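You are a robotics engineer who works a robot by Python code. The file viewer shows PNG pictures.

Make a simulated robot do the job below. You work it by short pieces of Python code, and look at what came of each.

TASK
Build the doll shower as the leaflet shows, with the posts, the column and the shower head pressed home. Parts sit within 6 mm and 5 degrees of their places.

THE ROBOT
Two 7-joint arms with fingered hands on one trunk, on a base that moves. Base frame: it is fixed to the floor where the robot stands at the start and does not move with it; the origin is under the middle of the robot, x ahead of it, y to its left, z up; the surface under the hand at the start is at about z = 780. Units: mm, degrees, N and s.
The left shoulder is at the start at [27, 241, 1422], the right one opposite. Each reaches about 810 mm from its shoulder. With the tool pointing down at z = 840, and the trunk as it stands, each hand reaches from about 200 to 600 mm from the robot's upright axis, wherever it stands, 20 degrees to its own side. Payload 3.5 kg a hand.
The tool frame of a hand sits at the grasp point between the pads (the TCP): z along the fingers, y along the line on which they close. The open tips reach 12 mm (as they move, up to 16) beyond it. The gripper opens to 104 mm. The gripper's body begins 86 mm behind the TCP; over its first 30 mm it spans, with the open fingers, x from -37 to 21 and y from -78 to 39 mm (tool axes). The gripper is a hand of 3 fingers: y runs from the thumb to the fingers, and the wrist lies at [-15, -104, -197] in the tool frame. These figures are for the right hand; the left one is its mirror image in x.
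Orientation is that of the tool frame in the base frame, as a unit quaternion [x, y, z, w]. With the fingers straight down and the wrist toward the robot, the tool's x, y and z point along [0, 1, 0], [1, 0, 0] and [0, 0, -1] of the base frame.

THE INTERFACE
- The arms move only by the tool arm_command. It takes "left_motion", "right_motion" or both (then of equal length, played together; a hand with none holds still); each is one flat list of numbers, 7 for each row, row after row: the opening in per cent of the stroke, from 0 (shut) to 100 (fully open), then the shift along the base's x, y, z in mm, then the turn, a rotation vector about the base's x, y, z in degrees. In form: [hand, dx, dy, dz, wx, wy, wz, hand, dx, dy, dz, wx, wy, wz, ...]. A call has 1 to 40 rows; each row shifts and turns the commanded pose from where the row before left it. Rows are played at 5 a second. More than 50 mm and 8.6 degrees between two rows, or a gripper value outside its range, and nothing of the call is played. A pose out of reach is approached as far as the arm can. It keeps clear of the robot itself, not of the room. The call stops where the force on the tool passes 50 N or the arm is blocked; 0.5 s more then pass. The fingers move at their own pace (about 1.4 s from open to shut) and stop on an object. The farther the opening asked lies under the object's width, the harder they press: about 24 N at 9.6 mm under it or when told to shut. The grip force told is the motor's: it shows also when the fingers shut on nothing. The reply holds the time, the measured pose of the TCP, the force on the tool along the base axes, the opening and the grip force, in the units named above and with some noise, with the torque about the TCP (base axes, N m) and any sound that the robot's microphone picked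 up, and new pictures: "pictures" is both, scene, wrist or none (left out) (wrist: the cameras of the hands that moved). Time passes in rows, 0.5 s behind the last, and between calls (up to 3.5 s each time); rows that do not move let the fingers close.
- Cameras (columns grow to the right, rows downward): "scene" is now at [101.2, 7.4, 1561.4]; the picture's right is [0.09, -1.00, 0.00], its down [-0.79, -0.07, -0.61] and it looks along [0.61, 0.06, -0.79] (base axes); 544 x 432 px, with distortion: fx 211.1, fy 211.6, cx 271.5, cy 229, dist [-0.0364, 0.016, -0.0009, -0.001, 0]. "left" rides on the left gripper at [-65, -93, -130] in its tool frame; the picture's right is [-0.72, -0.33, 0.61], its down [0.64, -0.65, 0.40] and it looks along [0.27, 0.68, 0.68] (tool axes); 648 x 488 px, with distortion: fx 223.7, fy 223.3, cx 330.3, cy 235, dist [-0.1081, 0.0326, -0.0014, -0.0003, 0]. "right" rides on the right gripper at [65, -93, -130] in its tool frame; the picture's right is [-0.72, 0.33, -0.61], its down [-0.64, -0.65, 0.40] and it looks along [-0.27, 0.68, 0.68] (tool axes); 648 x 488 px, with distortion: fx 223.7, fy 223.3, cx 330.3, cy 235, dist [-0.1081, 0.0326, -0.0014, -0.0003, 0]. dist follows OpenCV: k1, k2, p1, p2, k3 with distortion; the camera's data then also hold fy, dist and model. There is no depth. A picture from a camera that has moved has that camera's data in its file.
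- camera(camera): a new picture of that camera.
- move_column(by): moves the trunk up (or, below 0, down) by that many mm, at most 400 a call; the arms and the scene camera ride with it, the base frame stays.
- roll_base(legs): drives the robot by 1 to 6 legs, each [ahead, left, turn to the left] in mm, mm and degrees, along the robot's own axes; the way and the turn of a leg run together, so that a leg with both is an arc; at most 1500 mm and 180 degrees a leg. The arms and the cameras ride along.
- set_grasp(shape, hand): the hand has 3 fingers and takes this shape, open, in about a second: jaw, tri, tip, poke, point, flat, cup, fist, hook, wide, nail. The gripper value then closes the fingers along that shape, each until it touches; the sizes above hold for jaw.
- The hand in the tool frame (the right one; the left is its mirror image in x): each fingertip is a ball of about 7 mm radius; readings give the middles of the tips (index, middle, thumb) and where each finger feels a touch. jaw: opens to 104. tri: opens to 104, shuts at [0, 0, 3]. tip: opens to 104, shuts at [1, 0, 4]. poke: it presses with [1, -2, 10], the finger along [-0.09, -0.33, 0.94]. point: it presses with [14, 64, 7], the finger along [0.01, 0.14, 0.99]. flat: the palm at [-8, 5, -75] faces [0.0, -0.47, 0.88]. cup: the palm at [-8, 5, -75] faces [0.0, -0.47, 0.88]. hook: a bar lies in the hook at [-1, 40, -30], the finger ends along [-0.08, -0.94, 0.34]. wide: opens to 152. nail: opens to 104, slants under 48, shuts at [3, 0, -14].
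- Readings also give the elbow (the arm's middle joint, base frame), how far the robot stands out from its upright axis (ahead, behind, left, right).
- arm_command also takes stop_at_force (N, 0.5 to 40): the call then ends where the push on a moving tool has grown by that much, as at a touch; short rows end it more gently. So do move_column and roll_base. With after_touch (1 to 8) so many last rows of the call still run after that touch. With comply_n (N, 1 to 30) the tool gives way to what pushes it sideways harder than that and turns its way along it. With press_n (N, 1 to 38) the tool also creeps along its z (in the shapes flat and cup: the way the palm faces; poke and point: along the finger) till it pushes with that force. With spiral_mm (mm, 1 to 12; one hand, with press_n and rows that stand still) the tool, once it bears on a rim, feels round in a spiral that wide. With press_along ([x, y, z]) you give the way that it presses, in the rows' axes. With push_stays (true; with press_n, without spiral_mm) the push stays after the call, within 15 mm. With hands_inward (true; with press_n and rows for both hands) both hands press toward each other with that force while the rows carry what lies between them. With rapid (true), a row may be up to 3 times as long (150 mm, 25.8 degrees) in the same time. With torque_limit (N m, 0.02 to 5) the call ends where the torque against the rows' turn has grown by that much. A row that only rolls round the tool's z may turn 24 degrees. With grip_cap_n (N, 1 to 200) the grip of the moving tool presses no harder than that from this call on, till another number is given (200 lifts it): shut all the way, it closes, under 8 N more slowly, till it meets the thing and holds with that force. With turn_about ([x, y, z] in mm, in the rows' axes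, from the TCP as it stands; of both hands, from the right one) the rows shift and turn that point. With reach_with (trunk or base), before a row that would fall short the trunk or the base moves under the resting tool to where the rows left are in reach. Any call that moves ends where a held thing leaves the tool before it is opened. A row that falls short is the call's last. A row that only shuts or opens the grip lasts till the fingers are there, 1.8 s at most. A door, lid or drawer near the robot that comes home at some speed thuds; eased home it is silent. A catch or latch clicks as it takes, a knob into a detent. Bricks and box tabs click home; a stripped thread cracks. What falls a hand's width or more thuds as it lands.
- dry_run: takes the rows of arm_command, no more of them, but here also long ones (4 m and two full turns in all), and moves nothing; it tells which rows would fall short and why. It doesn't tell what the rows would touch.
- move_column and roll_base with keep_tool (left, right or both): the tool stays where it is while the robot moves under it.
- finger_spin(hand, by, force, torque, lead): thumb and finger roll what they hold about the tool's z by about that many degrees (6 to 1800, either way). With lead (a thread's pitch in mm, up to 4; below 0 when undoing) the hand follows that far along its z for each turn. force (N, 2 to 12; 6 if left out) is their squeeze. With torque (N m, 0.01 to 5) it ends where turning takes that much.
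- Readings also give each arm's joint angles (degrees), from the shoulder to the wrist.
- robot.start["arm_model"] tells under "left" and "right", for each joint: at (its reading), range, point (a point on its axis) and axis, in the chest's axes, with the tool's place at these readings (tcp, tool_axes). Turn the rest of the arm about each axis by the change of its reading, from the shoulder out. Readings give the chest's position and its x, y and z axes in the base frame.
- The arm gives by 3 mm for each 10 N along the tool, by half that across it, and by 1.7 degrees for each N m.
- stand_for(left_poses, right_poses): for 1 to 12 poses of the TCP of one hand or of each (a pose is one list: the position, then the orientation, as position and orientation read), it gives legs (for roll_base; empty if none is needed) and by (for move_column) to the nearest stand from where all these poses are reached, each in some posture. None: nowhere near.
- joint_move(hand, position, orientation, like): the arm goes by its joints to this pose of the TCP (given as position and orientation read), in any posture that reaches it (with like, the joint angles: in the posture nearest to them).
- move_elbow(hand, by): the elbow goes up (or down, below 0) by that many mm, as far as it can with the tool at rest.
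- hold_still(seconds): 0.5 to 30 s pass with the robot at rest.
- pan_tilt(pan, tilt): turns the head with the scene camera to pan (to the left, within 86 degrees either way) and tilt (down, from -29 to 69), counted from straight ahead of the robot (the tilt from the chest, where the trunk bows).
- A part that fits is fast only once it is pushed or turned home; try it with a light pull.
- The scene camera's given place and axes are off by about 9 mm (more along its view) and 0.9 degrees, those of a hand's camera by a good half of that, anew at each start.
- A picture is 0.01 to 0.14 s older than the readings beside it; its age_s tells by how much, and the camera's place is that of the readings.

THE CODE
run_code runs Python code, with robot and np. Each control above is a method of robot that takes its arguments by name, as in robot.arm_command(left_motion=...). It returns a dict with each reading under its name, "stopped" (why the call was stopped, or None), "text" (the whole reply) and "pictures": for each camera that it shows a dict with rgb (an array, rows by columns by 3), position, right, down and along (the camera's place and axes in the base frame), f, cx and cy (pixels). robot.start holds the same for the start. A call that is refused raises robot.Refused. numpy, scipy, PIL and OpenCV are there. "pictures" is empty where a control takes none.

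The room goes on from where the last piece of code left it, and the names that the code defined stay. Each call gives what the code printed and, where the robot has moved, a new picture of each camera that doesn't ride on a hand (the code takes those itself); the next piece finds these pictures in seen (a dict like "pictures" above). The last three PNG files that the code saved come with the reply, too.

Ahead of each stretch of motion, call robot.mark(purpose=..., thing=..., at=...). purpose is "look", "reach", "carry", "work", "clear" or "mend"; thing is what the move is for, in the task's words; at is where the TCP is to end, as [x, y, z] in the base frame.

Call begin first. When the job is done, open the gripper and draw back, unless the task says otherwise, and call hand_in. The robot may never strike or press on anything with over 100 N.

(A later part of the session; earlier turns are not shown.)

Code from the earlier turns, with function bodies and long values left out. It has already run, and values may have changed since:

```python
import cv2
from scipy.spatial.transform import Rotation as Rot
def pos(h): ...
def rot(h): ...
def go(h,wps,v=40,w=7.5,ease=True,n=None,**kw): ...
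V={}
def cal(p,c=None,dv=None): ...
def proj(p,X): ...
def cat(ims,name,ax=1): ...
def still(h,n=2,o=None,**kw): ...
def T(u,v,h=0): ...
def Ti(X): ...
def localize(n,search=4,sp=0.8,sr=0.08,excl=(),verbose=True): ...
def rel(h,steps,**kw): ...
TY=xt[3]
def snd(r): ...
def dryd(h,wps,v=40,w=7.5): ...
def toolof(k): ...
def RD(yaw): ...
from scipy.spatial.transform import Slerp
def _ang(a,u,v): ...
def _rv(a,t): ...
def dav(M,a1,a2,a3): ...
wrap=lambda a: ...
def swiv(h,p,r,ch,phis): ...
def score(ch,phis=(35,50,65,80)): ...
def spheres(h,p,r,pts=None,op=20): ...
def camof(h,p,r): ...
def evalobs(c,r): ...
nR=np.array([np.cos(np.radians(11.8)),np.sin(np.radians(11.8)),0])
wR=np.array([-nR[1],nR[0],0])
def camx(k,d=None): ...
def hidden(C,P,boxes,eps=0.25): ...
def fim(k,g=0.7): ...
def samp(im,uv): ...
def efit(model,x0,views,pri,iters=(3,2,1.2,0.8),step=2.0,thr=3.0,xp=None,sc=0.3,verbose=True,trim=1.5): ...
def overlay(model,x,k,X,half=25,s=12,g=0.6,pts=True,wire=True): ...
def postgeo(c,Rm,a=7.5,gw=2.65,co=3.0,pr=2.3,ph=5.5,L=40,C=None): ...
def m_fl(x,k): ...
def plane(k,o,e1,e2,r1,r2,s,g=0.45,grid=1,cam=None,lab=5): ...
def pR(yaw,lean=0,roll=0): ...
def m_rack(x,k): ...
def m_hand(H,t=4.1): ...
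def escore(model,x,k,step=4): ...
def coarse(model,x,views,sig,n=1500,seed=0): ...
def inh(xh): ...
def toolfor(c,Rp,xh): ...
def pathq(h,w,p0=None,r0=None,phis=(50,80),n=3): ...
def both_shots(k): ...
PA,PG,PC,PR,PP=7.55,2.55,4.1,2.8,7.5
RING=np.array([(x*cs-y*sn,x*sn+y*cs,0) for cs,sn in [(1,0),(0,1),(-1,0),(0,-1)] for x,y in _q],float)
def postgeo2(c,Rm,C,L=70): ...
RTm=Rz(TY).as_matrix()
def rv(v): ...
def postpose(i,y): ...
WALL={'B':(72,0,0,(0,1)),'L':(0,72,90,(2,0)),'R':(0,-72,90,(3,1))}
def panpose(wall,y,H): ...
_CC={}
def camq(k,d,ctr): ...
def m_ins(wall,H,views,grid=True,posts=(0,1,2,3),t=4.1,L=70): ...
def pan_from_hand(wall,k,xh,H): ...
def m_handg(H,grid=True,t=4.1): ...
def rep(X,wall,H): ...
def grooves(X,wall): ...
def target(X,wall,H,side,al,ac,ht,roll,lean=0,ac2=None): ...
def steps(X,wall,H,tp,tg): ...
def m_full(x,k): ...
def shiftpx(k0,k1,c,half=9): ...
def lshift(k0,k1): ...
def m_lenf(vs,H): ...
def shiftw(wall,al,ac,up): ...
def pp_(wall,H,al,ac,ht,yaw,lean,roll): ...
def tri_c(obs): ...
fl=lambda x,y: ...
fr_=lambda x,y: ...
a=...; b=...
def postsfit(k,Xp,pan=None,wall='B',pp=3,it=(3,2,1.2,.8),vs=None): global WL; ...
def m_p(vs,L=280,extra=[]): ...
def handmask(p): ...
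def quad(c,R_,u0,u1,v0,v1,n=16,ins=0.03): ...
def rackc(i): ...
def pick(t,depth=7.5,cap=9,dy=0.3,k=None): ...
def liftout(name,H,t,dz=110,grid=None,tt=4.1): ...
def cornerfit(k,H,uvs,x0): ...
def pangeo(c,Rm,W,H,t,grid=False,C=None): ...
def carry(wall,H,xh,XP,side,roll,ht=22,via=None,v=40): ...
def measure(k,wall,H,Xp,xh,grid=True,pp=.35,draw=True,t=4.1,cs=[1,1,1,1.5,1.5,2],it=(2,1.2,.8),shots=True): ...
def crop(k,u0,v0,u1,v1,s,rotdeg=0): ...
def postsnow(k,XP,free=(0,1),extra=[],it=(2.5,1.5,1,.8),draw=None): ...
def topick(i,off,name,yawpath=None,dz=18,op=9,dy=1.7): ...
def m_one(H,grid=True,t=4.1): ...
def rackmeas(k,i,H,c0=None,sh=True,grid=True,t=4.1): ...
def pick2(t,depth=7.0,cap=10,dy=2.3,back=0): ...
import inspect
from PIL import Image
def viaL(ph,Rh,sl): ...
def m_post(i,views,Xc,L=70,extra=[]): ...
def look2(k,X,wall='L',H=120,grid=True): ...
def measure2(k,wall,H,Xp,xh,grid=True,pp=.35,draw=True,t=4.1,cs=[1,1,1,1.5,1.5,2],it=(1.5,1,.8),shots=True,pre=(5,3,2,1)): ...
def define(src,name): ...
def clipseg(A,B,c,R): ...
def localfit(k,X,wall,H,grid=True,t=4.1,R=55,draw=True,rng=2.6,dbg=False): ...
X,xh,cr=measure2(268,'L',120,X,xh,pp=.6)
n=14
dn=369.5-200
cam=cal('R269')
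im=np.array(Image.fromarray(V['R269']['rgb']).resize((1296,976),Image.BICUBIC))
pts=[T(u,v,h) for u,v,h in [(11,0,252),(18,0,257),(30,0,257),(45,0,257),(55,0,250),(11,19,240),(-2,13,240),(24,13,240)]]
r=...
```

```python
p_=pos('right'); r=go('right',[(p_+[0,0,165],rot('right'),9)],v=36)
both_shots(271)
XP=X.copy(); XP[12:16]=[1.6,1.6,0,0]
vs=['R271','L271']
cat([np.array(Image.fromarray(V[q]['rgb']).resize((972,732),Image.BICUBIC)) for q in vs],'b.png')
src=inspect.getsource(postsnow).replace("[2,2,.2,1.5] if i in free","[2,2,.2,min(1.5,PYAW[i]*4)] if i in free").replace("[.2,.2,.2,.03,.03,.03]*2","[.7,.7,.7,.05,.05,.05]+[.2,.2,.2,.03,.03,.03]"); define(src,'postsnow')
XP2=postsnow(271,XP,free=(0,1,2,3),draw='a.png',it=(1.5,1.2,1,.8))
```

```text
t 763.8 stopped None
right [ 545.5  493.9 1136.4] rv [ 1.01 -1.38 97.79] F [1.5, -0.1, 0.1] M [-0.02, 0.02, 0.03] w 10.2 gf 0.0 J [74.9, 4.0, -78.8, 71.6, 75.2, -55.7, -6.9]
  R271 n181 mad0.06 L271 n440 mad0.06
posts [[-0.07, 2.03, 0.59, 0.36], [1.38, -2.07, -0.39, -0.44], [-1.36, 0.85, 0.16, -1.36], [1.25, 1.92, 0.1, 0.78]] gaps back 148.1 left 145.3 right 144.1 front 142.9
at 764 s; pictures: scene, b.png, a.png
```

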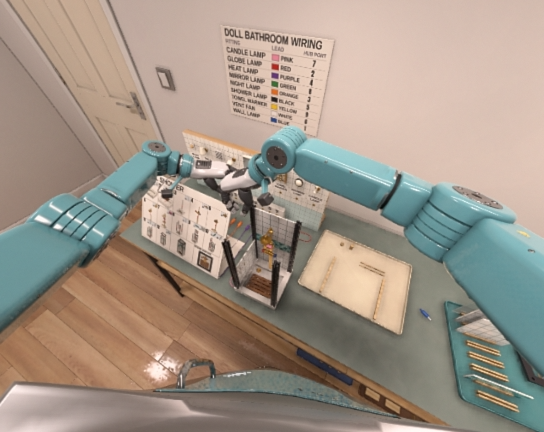

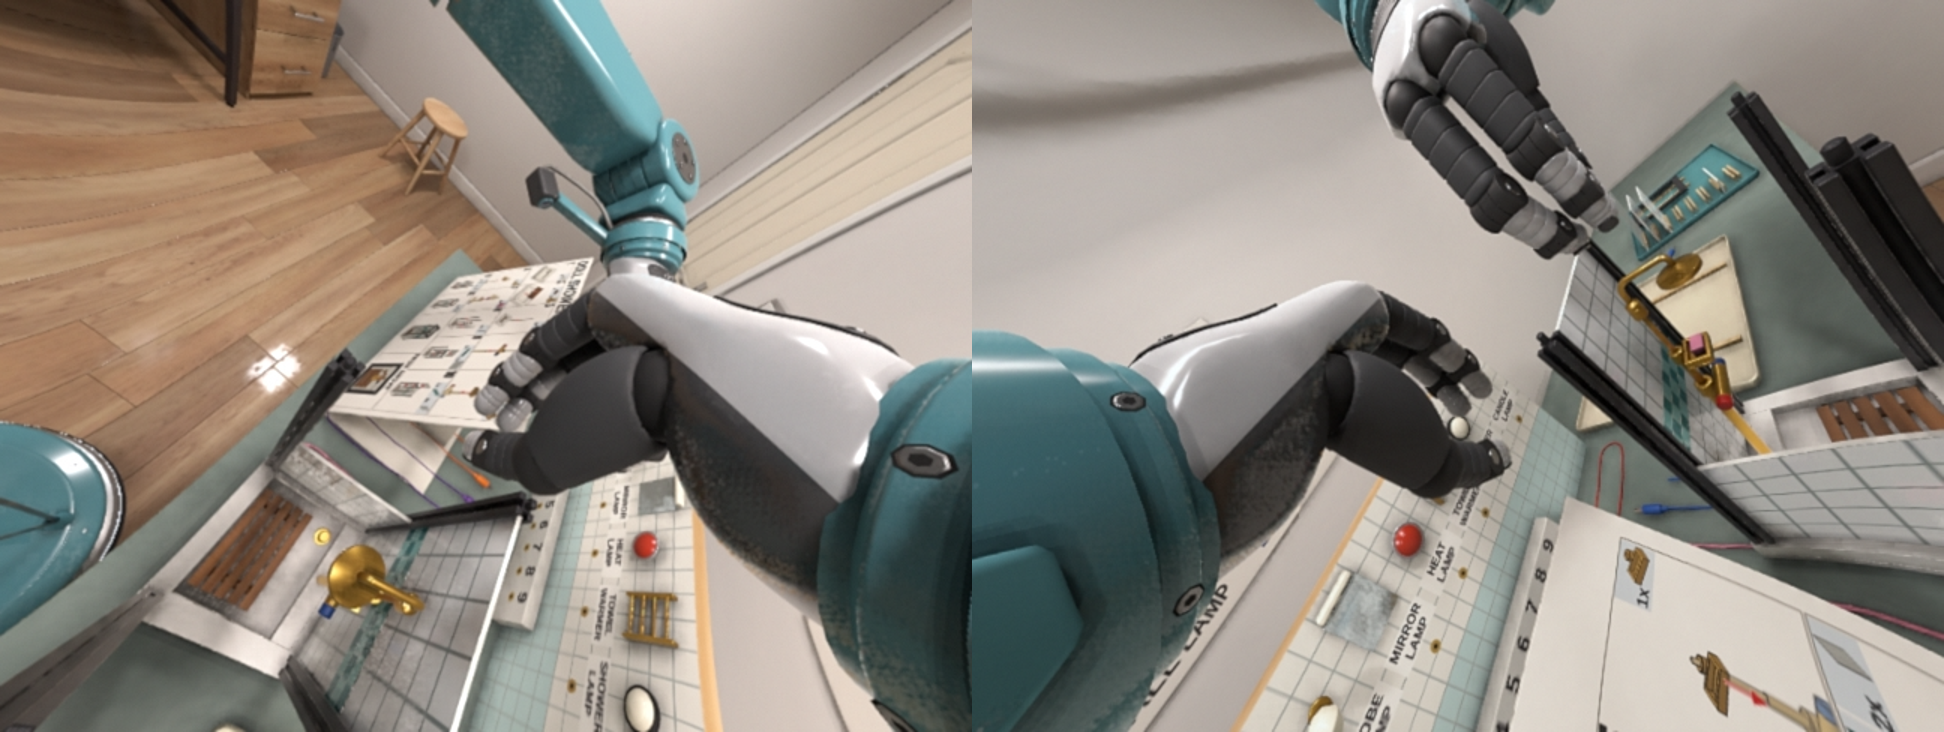

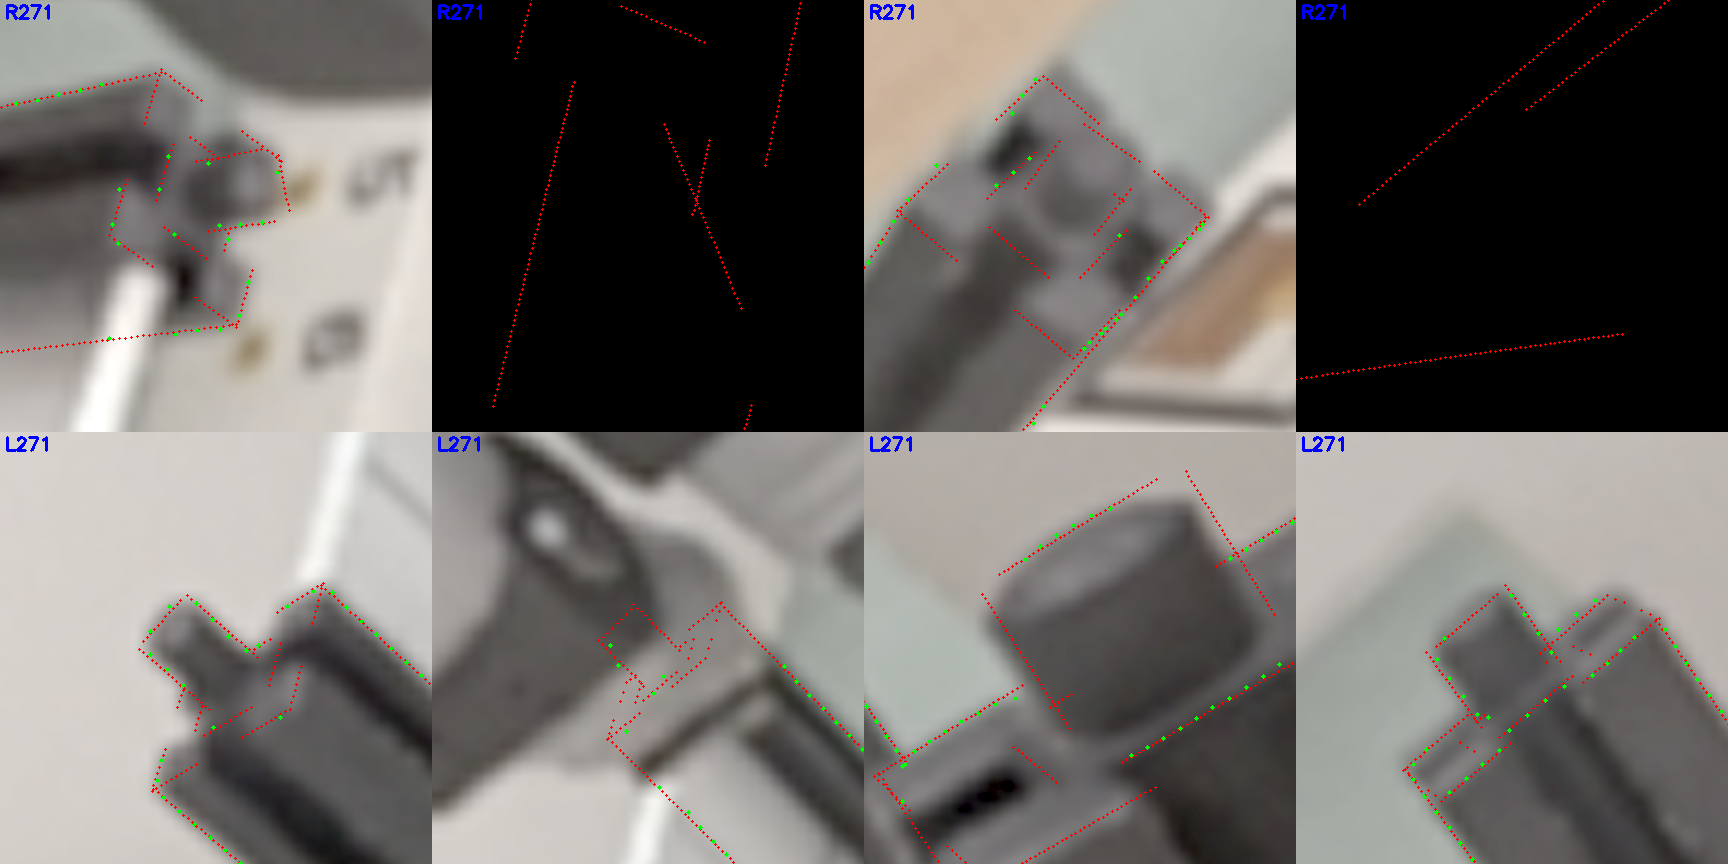

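```python
XP2[4:8]=XP[4:8]; XP=XP2.copy()
def topick2(i,name,dz=18,op=9,dy=1.7,off=0,R1=None,v0=None):
    g=rackc(i)+wR*off-nR*dy; R1=RD(11.8) if R1 is None else R1
    robot.mark(purpose='reach',thing=name,at=list(map(float,g-[0,0,7])))
    sl=Slerp([0,1],Rot.concatenate([rot('right'),R1])); p=pos('right'); z0=max(p[2],1135)+4
    return [(np.array([610,min(290,p[1]-60),z0]),sl(.3),op),(np.array([685,50,1065.]),sl(.72),op),(np.r_[g[0]*.7+690*.3,-195,max(g[2]+90,945)],R1,op),(g+[0,0,60],R1,op),(g+[0,0,dz],R1,op,20)]
w=topick2(1,'mosaic strip')
print(dryd('right',w,v=42))
r=go('right',w,v=42)
x,t=rackmeas('R272',1,40)
```

```text
rows 25
every row is in reach
t 770.1 stopped None
right [ 624.9 -319.8  840.7] rv [ 0.24 -0.41 11.86] F [0.0, -0.2, -0.5] M [-0.01, -0.02, 0.04] w 10.2 gf 0.0 J [-29.3, 43.8, 20.6, 56.8, 104.0, -28.6, -62.3]
  R272 n126 mad0.16
[ 626.01 -321.1   822.97   11.76   -1.06   -0.16] [0.25 0.14 0.54 0.13 0.25 0.21] in tool [-1.5  1.2 17.3]
at 770 s; pictures: scene, a.png
```

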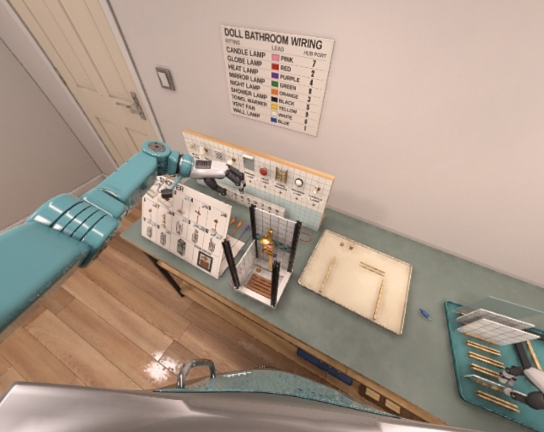

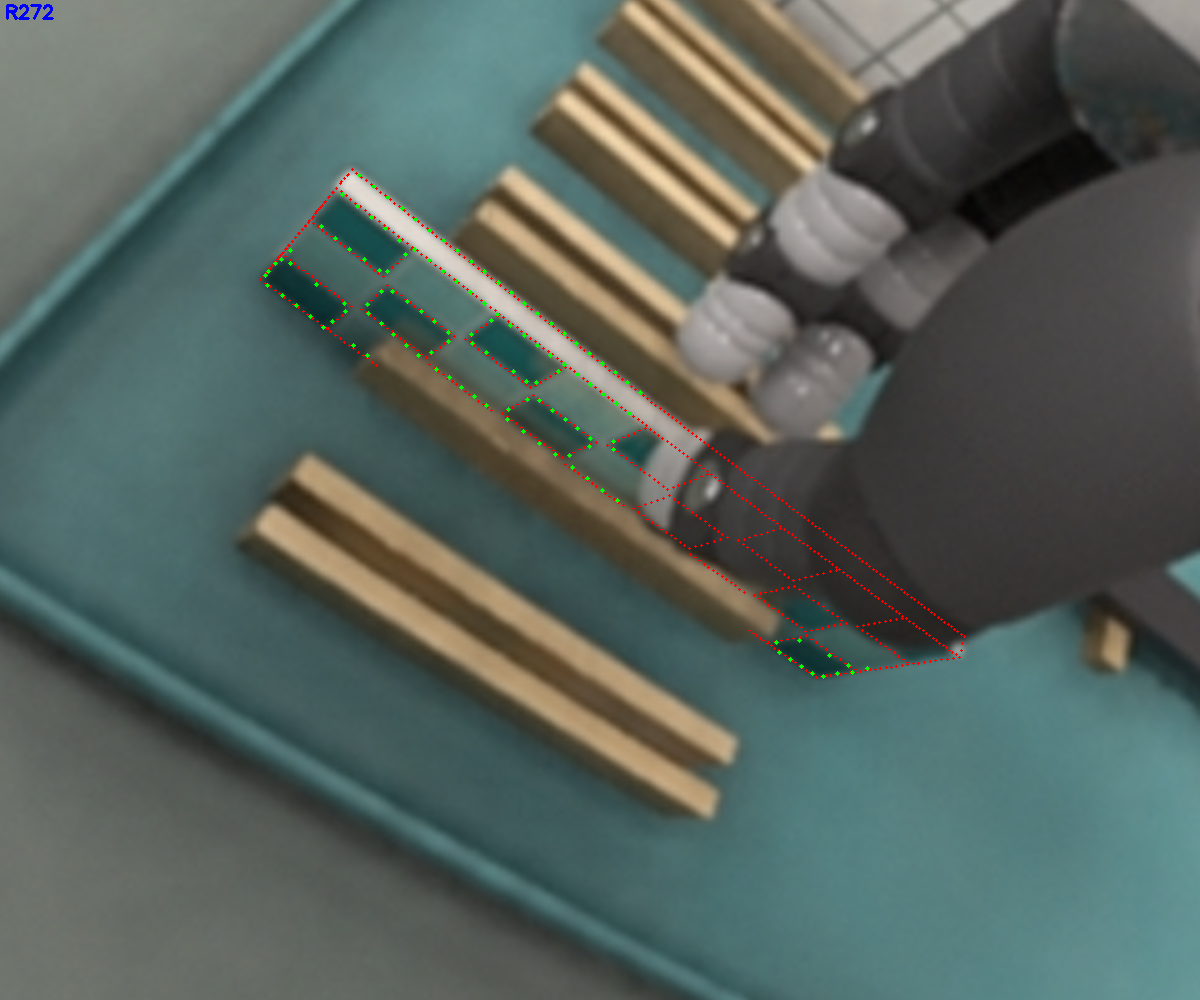

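```python
r=pick2(t,depth=7,cap=10,dy=0.2,back=0)
print(r['stopped'])
if not r['stopped']:
    robot.mark(purpose='carry',thing='mosaic strip',at=list(map(float,T(0,72,340))))
    xh=liftout('R273',40,t,dz=110,grid=True)
```

```text
t 771.5 stopped None
right [ 626.5 -320.3  817.3] rv [ 0.32 -0.49 11.7 ] F [0.0, -0.2, 0.3] M [-0.01, 0.01, 0.0] w 10.2 gf 0.1 J [-21.5, 41.1, 20.9, 47.2, 105.1, -31.3, -71.5]
t 772.6 stopped None
right [ 626.6 -320.5  817.2] rv [ 0.16 -0.49 11.7 ] F [1.2, -0.4, -0.2] M [-0.02, -0.01, -0.02] w 1.4 gf 9.8 J [-21.5, 41.1, 20.8, 47.2, 105.0, -31.3, -71.5]
  touch right [[5.9, 2.2, 3.0], [-10.9, 1.5, 4.6], [0.1, -1.9, 1.6]] tips [[5.5, 6.4, 3.5], [-10.9, 6.6, 4.3], [0.2, -8.1, 2.3]]
None
t 774.5 stopped None
right [ 621.7 -300.9  928.6] rv [ 0.08 -0.24 11.77] F [-0.4, 0.2, -0.1] M [0.01, 0.01, 0.01] w 1.2 gf 10.1 J [-56.4, 53.3, 28.7, 84.2, 91.6, -19.8, -28.1]
  touch right [[5.6, 2.1, 4.6], [-11.2, 0.5, 3.9], [-0.1, -1.9, 1.1]] tips [[5.5, 6.4, 3.5], [-10.9, 6.6, 4.3], [0.2, -8.1, 2.3]]
  R273 n188 mad0.15
[-1.96  0.05 -6.33  0.86  0.02  0.83] [0.09 0.2  0.29 0.13 0.18 0.18]
at 774 s; pictures: scene, a.png
```

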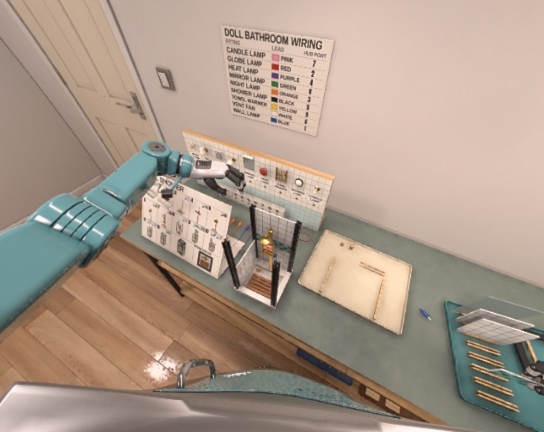

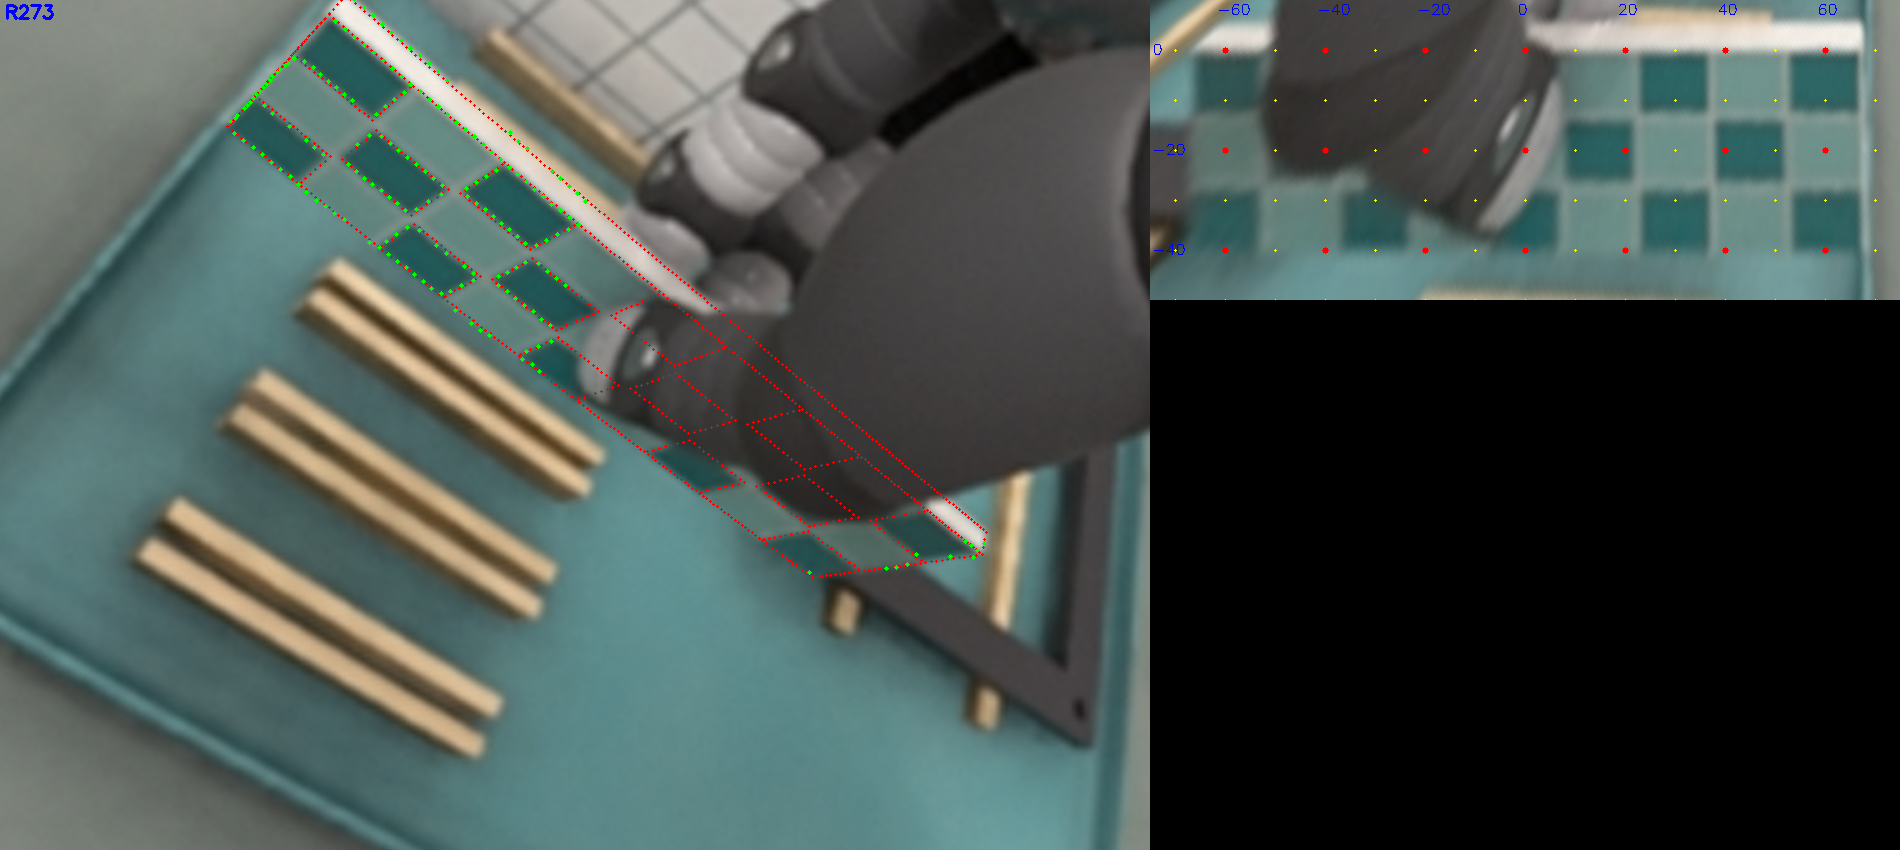

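```python
def viaL2(ph,Rh,sl):
    return [(np.array([680,-40,max(ph[2]-110,pos('right')[2]+40)]),sl(.3),0),(np.array([610,240,ph[2]+8]),sl(.8),0),(ph+(T(0,-70,0)-T(0,0,0))+[0,0,6],Rh,0),(ph,Rh,0,28)]
w=carry('L',40,xh,XP,1,-1.3,ht=15,via=viaL2)
print([np.round(a[0]) for a in w]); d=dryd('right',w,v=36); print(d)
if d.startswith('every'):
    robot.mark(purpose='carry',thing='mosaic strip',at=list(map(float,w[-1][0])))
    r=go('right',w,v=36); print(r['stopped'],snd(r))
    X,xh,cr=measure2(274,'L',40,XP,xh,pp=.5,cs=[1,1,1.5,3,3,4])
```

```text
[array([ 680.,  -40., 1026.]), array([ 610.,  240., 1144.]), array([ 549.,  426., 1142.]), array([ 541.,  496., 1136.])]
rows 26
every row is in reach
t 780.2 stopped None
right [ 541.5  493.1 1137.3] rv [-1.37 -2.29 97.21] F [0.2, -0.1, -0.3] M [0.0, -0.01, 0.02] w 1.2 gf 9.8 J [61.0, -2.4, -56.6, 73.1, 54.0, -71.9, -12.0]
  touch right [[4.7, 1.0, 4.0], [-10.9, 0.8, 2.2], [-0.3, -1.9, 3.5]] tips [[5.4, 6.0, 3.7], [-10.7, 6.0, 4.6], [0.2, -8.1, 2.3]]
None []
in hand [-2.3   0.75 -5.63  0.69  2.24  1.74] loc [ 0.37  1.1   0.05 -0.08  0.06 -0.04]
L shift [ 0.74 -0.03  1.68 -0.   -0.    0.19]
  R274 n214 mad0.14 L274 n685 mad0.15
posts [[-0.05, 2.09, 0.61, 0.37], [0.5, -2.36, -0.39, -0.5], [-1.19, 0.85, 0.14, -1.36], [1.25, 1.92, 0.1, 0.78]]
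panel [ 1.93 -1.15 17.83 -1.01  3.41 -0.06] sd [0.21 0.26 0.13 0.1  0.21 0.06] cams [-0.54  0.02  0.18 -0.02 -0.02  0.01  0.17 -0.06  0.05  0.01  0.02 -0.01]
  corner at FL along 0.72 across -3.06 height 17.60
  corner at BL along 1.89 across -2.02 height 17.29
at 780 s; pictures: scene, a.png
```

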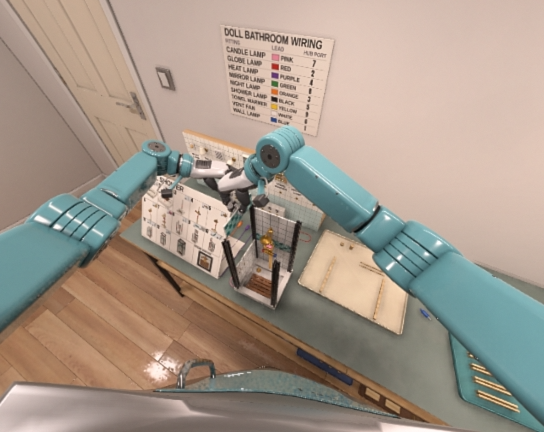

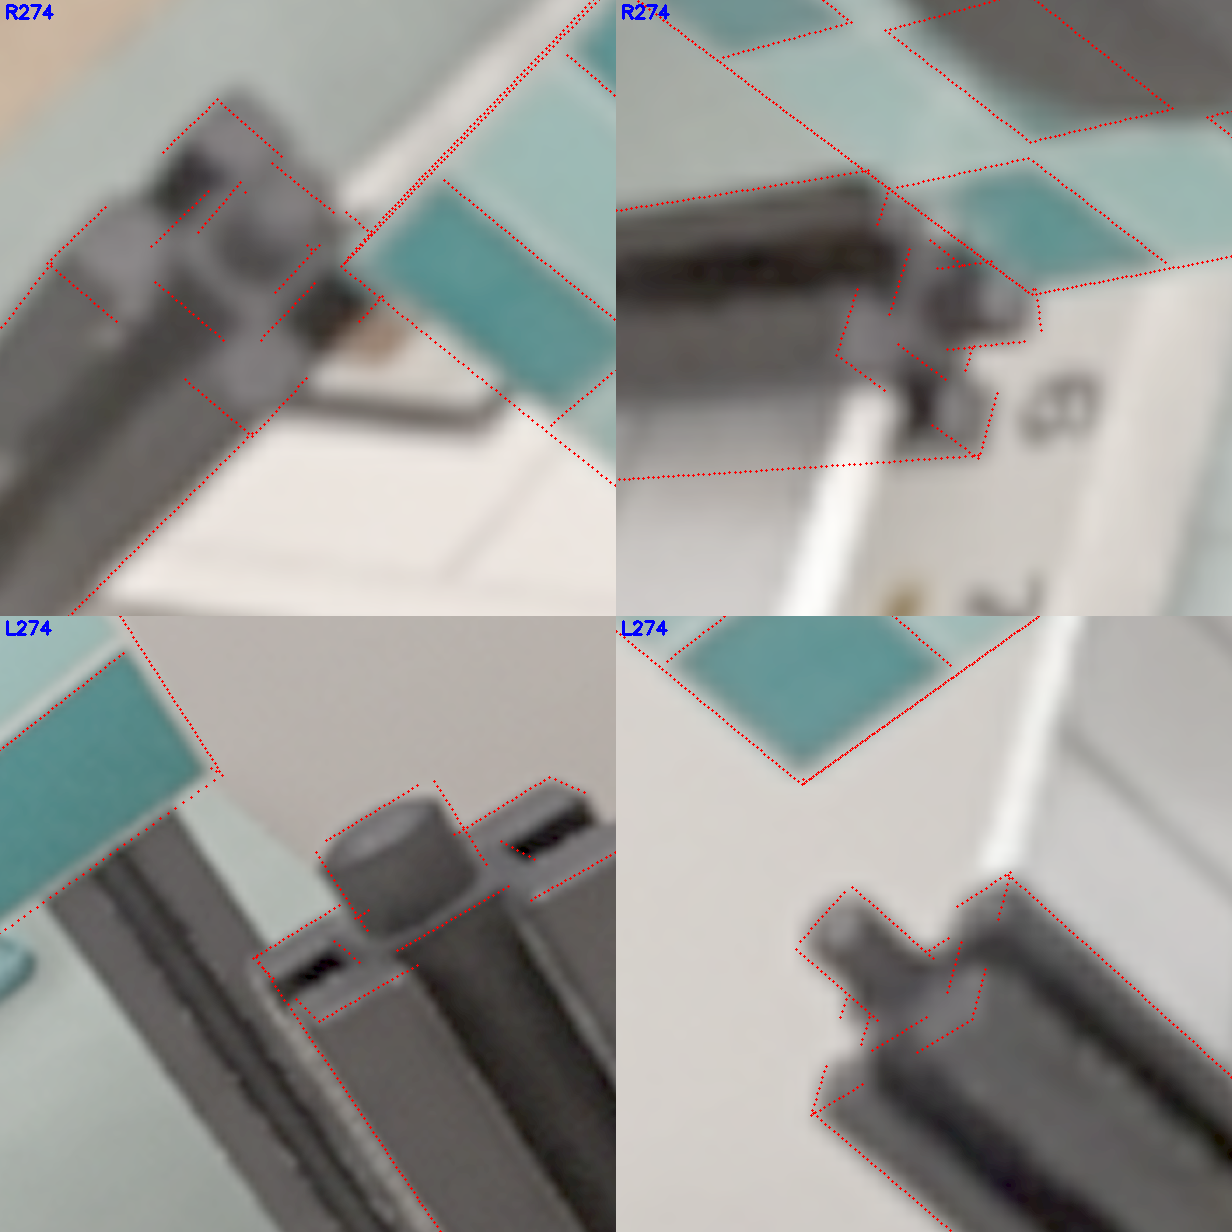

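```python
cl=localfit(274,X,'L',40,dbg=True,rng=2.0)
```

```text
FL R274 [ 0.4 -2. ] [-0.08 -2.81] [0.07 0.02]
FL L274 [-0.2   0.32] [-0.31  0.35] [-0.01 -0.1 ]
  local FL along 0.78 across -0.76 height 19.28 resid 0.11
BL R274 [ 0.4  -0.35] [ 0.03 -0.02] [ 0.05 -0.12]
BL L274 [ 0.2  -0.67] [ 0.01 -0.01] [-0.03  0.04]
  local BL along 1.83 across -2.06 height 17.19 resid 0.05
at 780 s; pictures: a.png
```

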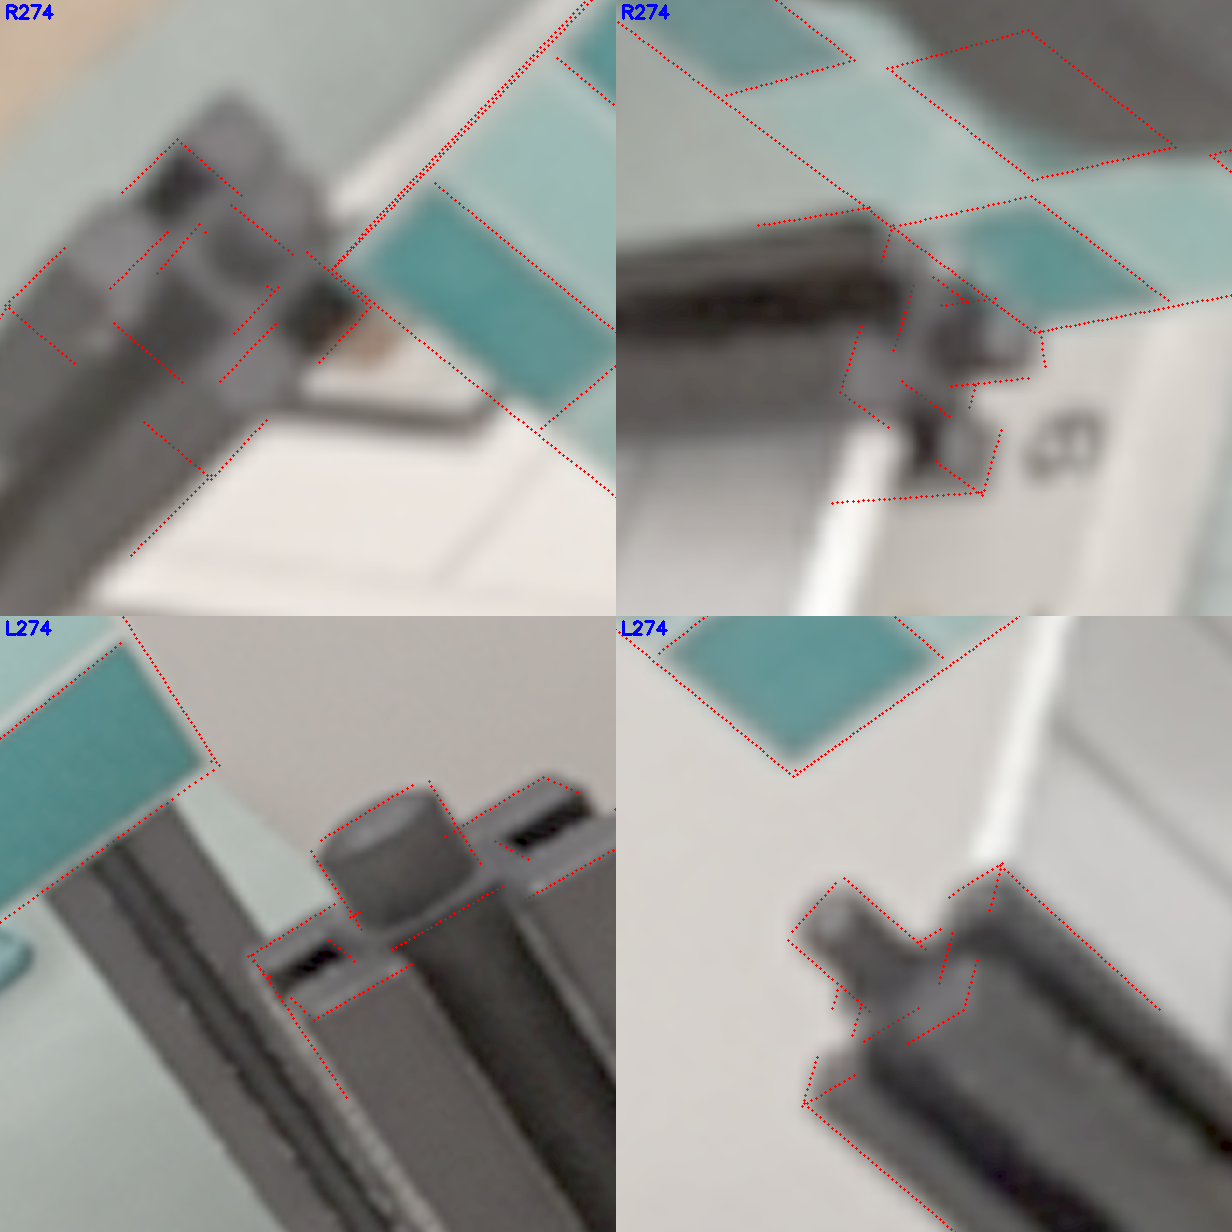

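```python
from matplotlib.path import Path as MPath
def _polydist(P,poly):
    d=np.full(len(P),9e9)
    for a,b in zip(poly,np.roll(poly,-1,0)):
        t=np.clip((P-a)@(b-a)/((b-a)@(b-a)),0,1); d=np.minimum(d,np.linalg.norm(P-a-t[:,None]*(b-a),axis=1))
    return d
def _inpoly(P,poly):
    return np.array([cv2.pointPolygonTest(poly.astype(np.float32),(float(a),float(b)),True) for a,b in P])
_g=np.arange(-9.6,9.61,.4); _P=np.array([[a,b] for a in _g for b in _g]); _D=_inpoly(_P,RING[:,:2])
def topfit(q,cam,pc,pRm,bx,E,rng=(1.6,2.6),dbg=False):
    C=cam['position']; P=pc+np.c_[_P,np.zeros(len(_P))]@pRm.T
    pin=[(pc+pRm@[0,0,PP/2+.3],pRm@rv(np.array([0,0,a])),[PR*1.15,PR*.6,PP/2+.6]) for a in (0,45,90,135)]
    vis=~hidden(np.array(C),P+[0,0,.05],pin+bx)&(np.linalg.norm(_P,axis=1)>PR+.5)
    i_=vis&(_D>.3); o_=vis&(_D<-.3)&(_D>-1.5); im=V[q]['rgb'].astype(np.float32); S=[]
    gs=[np.array([u,v]) for u in np.arange(-rng[0],rng[0]+.01,.2) for v in np.arange(-rng[1],rng[1]+.01,.2)]
    def f(x):
        a=samp(im,proj(cam,P[i_]+x@E)); b=samp(im,proj(cam,P[o_]+x@E)); a=np.log(a+8); b=np.log(b+8); c=np.median(a,0)
        g=lambda z:1-np.exp(-((z-c).mean(1)**2+4*((z-c)-(z-c).mean(1,keepdims=True)).var(1)*3)/(2*.13**2))
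        return g(a).mean()-g(b).mean()
    sc=np.array([f(x) for x in gs]); w=np.exp(-(sc-sc.min())/.008); x=(np.array(gs)*w[:,None]).sum(0)/w.sum()
    if dbg: print('   top',q,np.round(x,2),'score %.2f'%sc.min(),i_.sum())
    return x
src=inspect.getsource(localfit)
a=src.index("            rg=rng if j==0"); b=src.index("; xb=efit(mpa")
src=src[:a]+"            x0=topfit(q,cam,pc,pRm,bp+EXB,E,dbg=dbg) if j==0 else np.zeros(2)\n            xa=efit(mpo,x0,[q],[1,.03] if j==0 else [1,1],iters=(.9,.8) if j==0 else (1.5,1,.8),step=1.0,trim=.8,verbose=False)"+src[b:]
define(src,'localfit')
cl=localfit(274,X,'L',40,dbg=True)
```

```text
Traceback (most recent call last):
  File "code540", line 1, in <module>
    from matplotlib.path import Path as MPath
ModuleNotFoundError: No module named 'matplotlib'
at 780 s; pictures: none, as the robot has not moved
```

```python
def _inpoly(P,poly):
    return np.array([cv2.pointPolygonTest(poly.astype(np.float32),(float(a),float(b)),True) for a,b in P])
_g=np.arange(-9.6,9.61,.4); _P=np.array([[a,b] for a in _g for b in _g]); _D=_inpoly(_P,RING[:,:2])
def topfit(q,cam,pc,pRm,bx,E,rng=(1.6,2.6),dbg=False):
    C=cam['position']; P=pc+np.c_[_P,np.zeros(len(_P))]@pRm.T
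    pin=[(pc+pRm@[0,0,PP/2+.3],pRm@rv(np.array([0,0,a])),[PR*1.15,PR*.6,PP/2+.6]) for a in (0,45,90,135)]
    vis=~hidden(np.array(C),P+[0,0,.05],pin+bx)&(np.linalg.norm(_P,axis=1)>PR+.5)
    i_=vis&(_D>.3); o_=vis&(_D<-.3)&(_D>-1.5); im=V[q]['rgb'].astype(np.float32); S=[]
    gs=[np.array([u,v]) for u in np.arange(-rng[0],rng[0]+.01,.2) for v in np.arange(-rng[1],rng[1]+.01,.2)]
    def f(x):
        a=samp(im,proj(cam,P[i_]+x@E)); b=samp(im,proj(cam,P[o_]+x@E)); a=np.log(a+8); b=np.log(b+8); c=np.median(a,0)
        g=lambda z:1-np.exp(-((z-c).mean(1)**2+4*((z-c)-(z-c).mean(1,keepdims=True)).var(1)*3)/(2*.13**2))
        return g(a).mean()-g(b).mean()
    sc=np.array([f(x) for x in gs]); w=np.exp(-(sc-sc.min())/.008); x=(np.array(gs)*w[:,None]).sum(0)/w.sum()
    if dbg: print('   top',q,np.round(x,2),'score %.2f'%sc.min(),i_.sum())
    return x
src=inspect.getsource(localfit)
a=src.index("            rg=rng if j==0"); b=src.index("; xb=efit(mpa")
src=src[:a]+"            x0=topfit(q,cam,pc,pRm,bp+EXB,E,dbg=dbg) if j==0 else np.zeros(2)\n            xa=efit(mpo,x0,[q],[1,.03] if j==0 else [1,1],iters=(.9,.8) if j==0 else (1.5,1,.8),step=1.0,trim=.8,verbose=False)"+src[b:]
define(src,'localfit')
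cl=localfit(274,X,'L',40,dbg=True)
```

```text
top R274 [-0.32  1.14] score -0.53 518
FL R274 [-0.32  1.14] [-0.06  1.14] [0.07 0.02]
FL L274 [0. 0.] [0.01 0.03] [-0.01 -0.1 ]
  local FL along 0.81 across -4.12 height 17.20 resid 0.05
   top R274 [ 0.05 -0.18] score -0.50 403
BL R274 [ 0.05 -0.18] [ 0.07 -0.18] [ 0.05 -0.12]
BL L274 [0. 0.] [0.02 0.01] [-0.03  0.04]
  local BL along 1.86 across -1.96 height 17.29 resid 0.02
at 780 s; pictures: a.png
```

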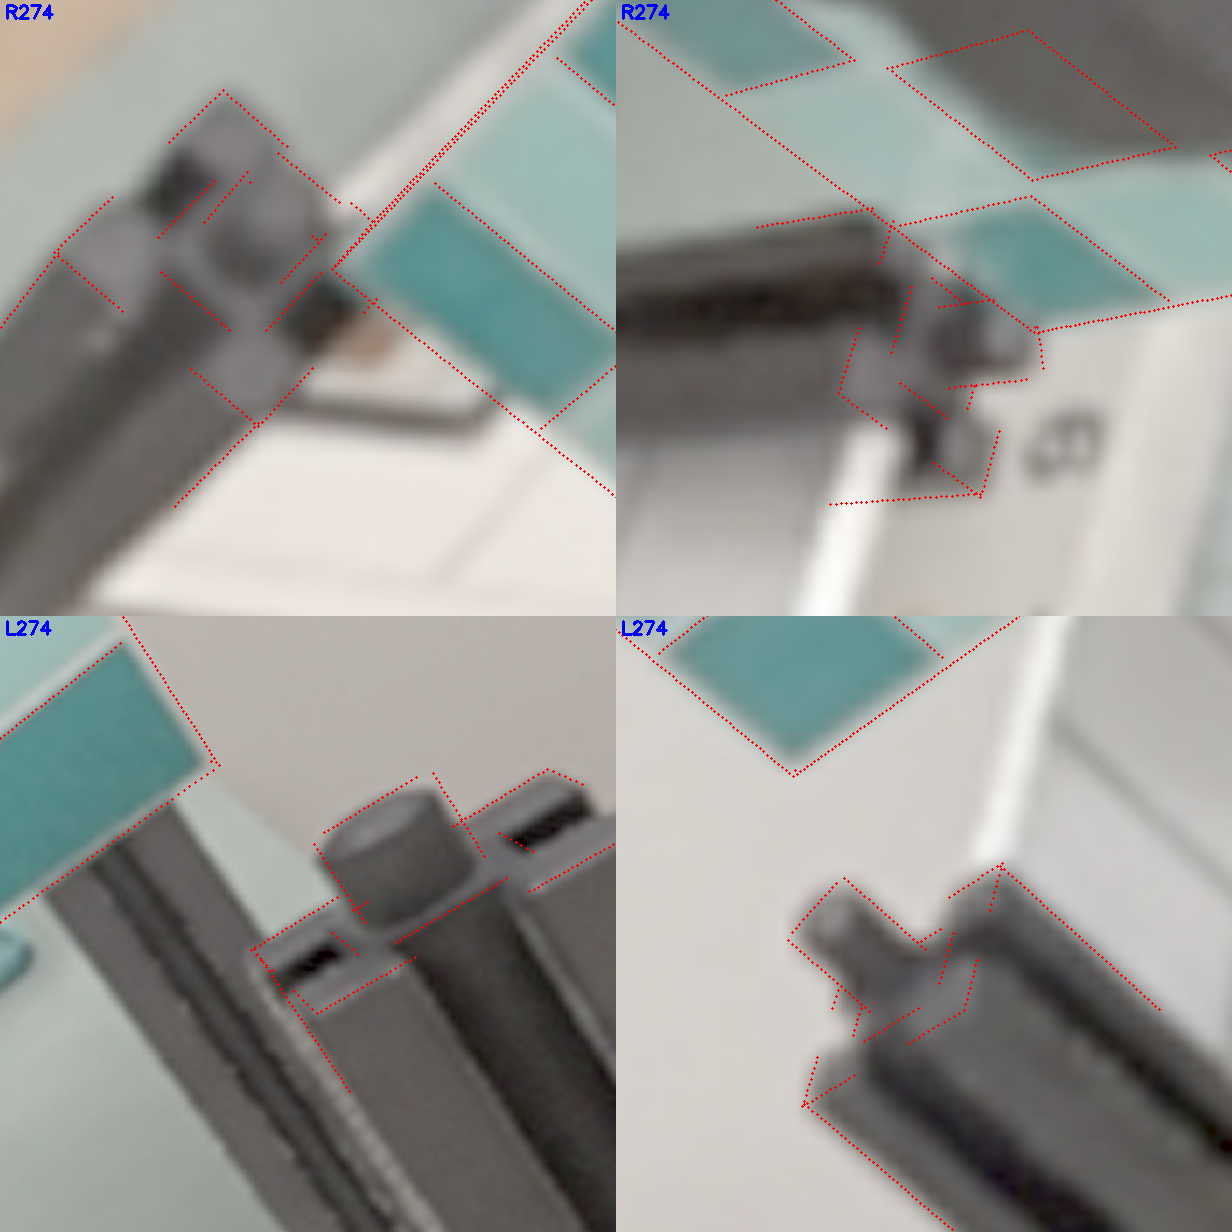

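```python
def adopt(X,wall,cr,cl,use=(1,1)):
    X=X.copy(); R0=RD(TY+WALL[wall][2]).as_matrix()
    for n,i in enumerate(WALL[wall][3]):
        if use[n]: X[4*i:4*i+3]+=RTm.T@R0@((cr[n]-cl[n])*[1,1,-1])
    return X
def meas3(k,wall,H,X,xh,use=(1,1),grid=True,t=4.1,dbg=False,**kw):
    X,xh,cr=measure2(k,wall,H,X,xh,grid=grid,t=t,draw=False,**kw); cl=localfit(k,X,wall,H,grid,t,dbg=dbg); return adopt(X,wall,cr,cl,use),xh,cl
X=adopt(X,'L',cr,cl); print(np.round(X[:16].reshape(4,4),2))
S_=steps(X,'L',40,toolof('R274')[0],[(target(X,'L',40,1,-.65,0,8,-1.3,.5),3),(target(X,'L',40,1,-.65,0,4,-1.3,.5),2)])
print(np.round(S_,2))
r=rel('right',S_,stop_at_force=2.5)
X,xh,cl=meas3(275,'L',40,X,xh,pp=.4)
```

```text
[[-0.08  2.03  0.61  0.37]
 [ 0.5  -2.36 -0.39 -0.5 ]
 [-1.11  1.92  0.54 -1.36]
 [ 1.25  1.92  0.1   0.78]]
[[ 0.21  0.49 -2.57  1.01 -0.3  -0.29]
 [ 0.21  0.49 -2.58  1.01 -0.3  -0.29]
 [ 0.21  0.5  -2.59  1.01 -0.3  -0.29]
 [ 0.    0.   -2.   -0.   -0.   -0.  ]
 [ 0.    0.   -2.    0.    0.    0.  ]]
t 781.6 stopped None
right [ 542.9  494.6 1124.6] rv [ 0.   -4.93 96.03] F [-0.5, 0.3, 0.1] M [-0.04, -0.02, -0.04] w 1.2 gf 9.5 J [60.4, 0.3, -60.4, 75.5, 54.0, -66.1, -9.6]
  touch right [[4.7, 0.2, 4.3], [-11.3, 0.8, 4.0], [0.1, -1.5, 2.9]] tips [[5.4, 6.0, 3.7], [-10.7, 6.0, 4.6], [0.2, -8.1, 2.3]]
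in hand [-2.    0.01 -6.86  0.27  1.99  2.06] loc [ 0.13  1.08  0.22 -0.08  0.06 -0.  ]
L shift [ 0.1  -0.04 -0.11  0.01 -0.01 -0.01]
  R275 n185 mad0.14 L275 n646 mad0.12
posts [[0.06, 2.23, 0.61, 0.38], [0.5, -2.36, -0.39, -0.5], [-1.02, 1.7, 0.52, -1.36], [1.25, 1.92, 0.1, 0.78]]
panel [ 0.15  1.78  6.27  0.1   0.78 -1.12] sd [0.19 0.23 0.12 0.1  0.29 0.06] cams [-0.3   0.15 -0.56 -0.   -0.05  0.02  0.24  0.11  0.46  0.03 -0.    0.01]
  corner at FL along -0.89 across 0.30 height 4.43
  corner at BL along 0.22 across -0.52 height 6.97
  local FL along -0.76 across -0.28 height 4.18 resid 0.14
  local BL along 0.19 across -0.32 height 6.76 resid 0.22
at 782 s; pictures: scene, a.png
```

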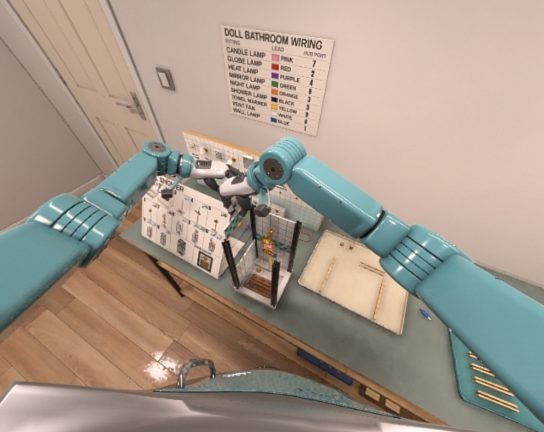

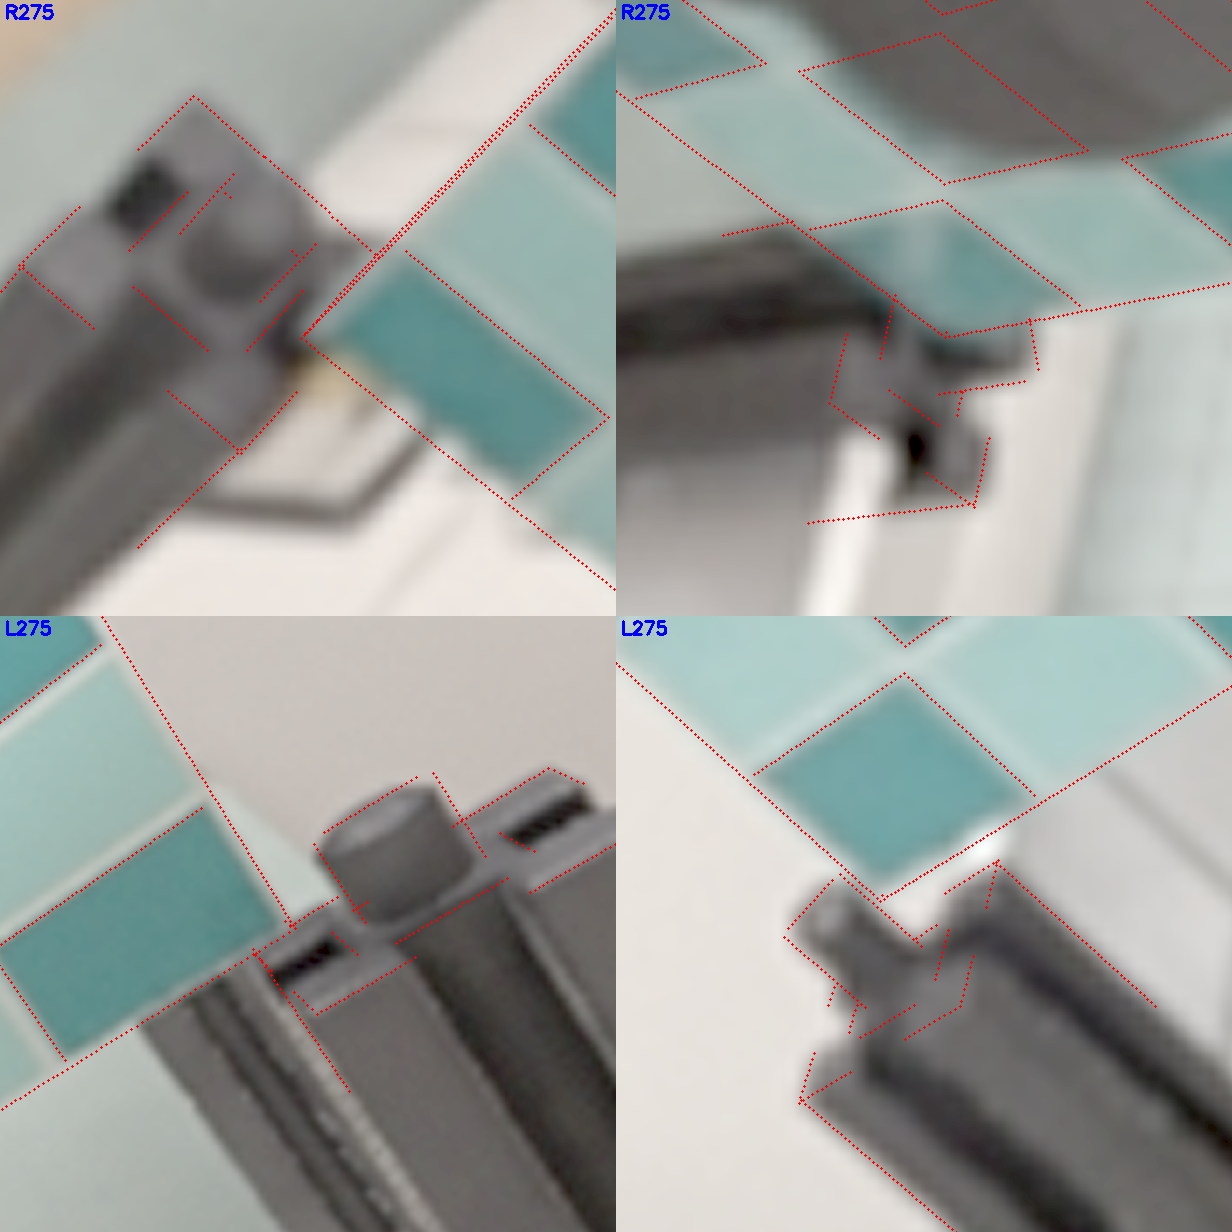

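```python
r=rel('right',[shiftw('L',.3,.15,-1.9),shiftw('L',0,0,-1.9),shiftw('L',0,0,-1.9)],stop_at_force=1.8)
X,xh,cl=meas3(276,'L',40,X,xh,pp=.3)
```

```text
t 782.5 stopped None
right [ 541.7  495.8 1119.2] rv [ 0.   -4.93 96.03] F [0.1, 0.1, 0.1] M [0.0, 0.0, 0.02] w 1.2 gf 10.4 J [59.8, 0.3, -60.6, 75.2, 53.8, -65.6, -9.8]
  touch right [[4.3, 0.7, 2.7], [-11.1, 0.8, 3.1], [0.1, -2.2, 3.1]] tips [[5.4, 6.0, 3.7], [-10.7, 6.0, 4.6], [0.2, -8.1, 2.3]]
in hand [-1.98  0.05 -6.74  0.37  2.03  1.96] loc [-0.59  0.86  0.54  0.01  0.03  0.06]
L shift [ 0.08 -0.04 -0.7   0.01 -0.01  0.24]
  R276 n196 mad0.14 L276 n632 mad0.13
posts [[0.12, 2.28, 0.81, 0.38], [0.5, -2.36, -0.39, -0.5], [-0.93, 1.98, 0.74, -1.37], [1.25, 1.92, 0.1, 0.78]]
panel [ 0.7   1.7   1.03  0.13  1.06 -1.07] sd [0.17 0.2  0.13 0.09 0.23 0.06] cams [-0.11  0.2  -0.28  0.01 -0.02  0.    0.27  0.16  0.61  0.03 -0.02 -0.  ]
  corner at FL along -0.24 across -0.03 height -0.98
  corner at BL along 0.83 across -0.68 height 1.47
  local FL along -0.13 across -0.58 height -1.24 resid 0.37
  local BL along 1.11 across -0.10 height 1.34 resid 0.16
at 783 s; pictures: scene, a.png
```

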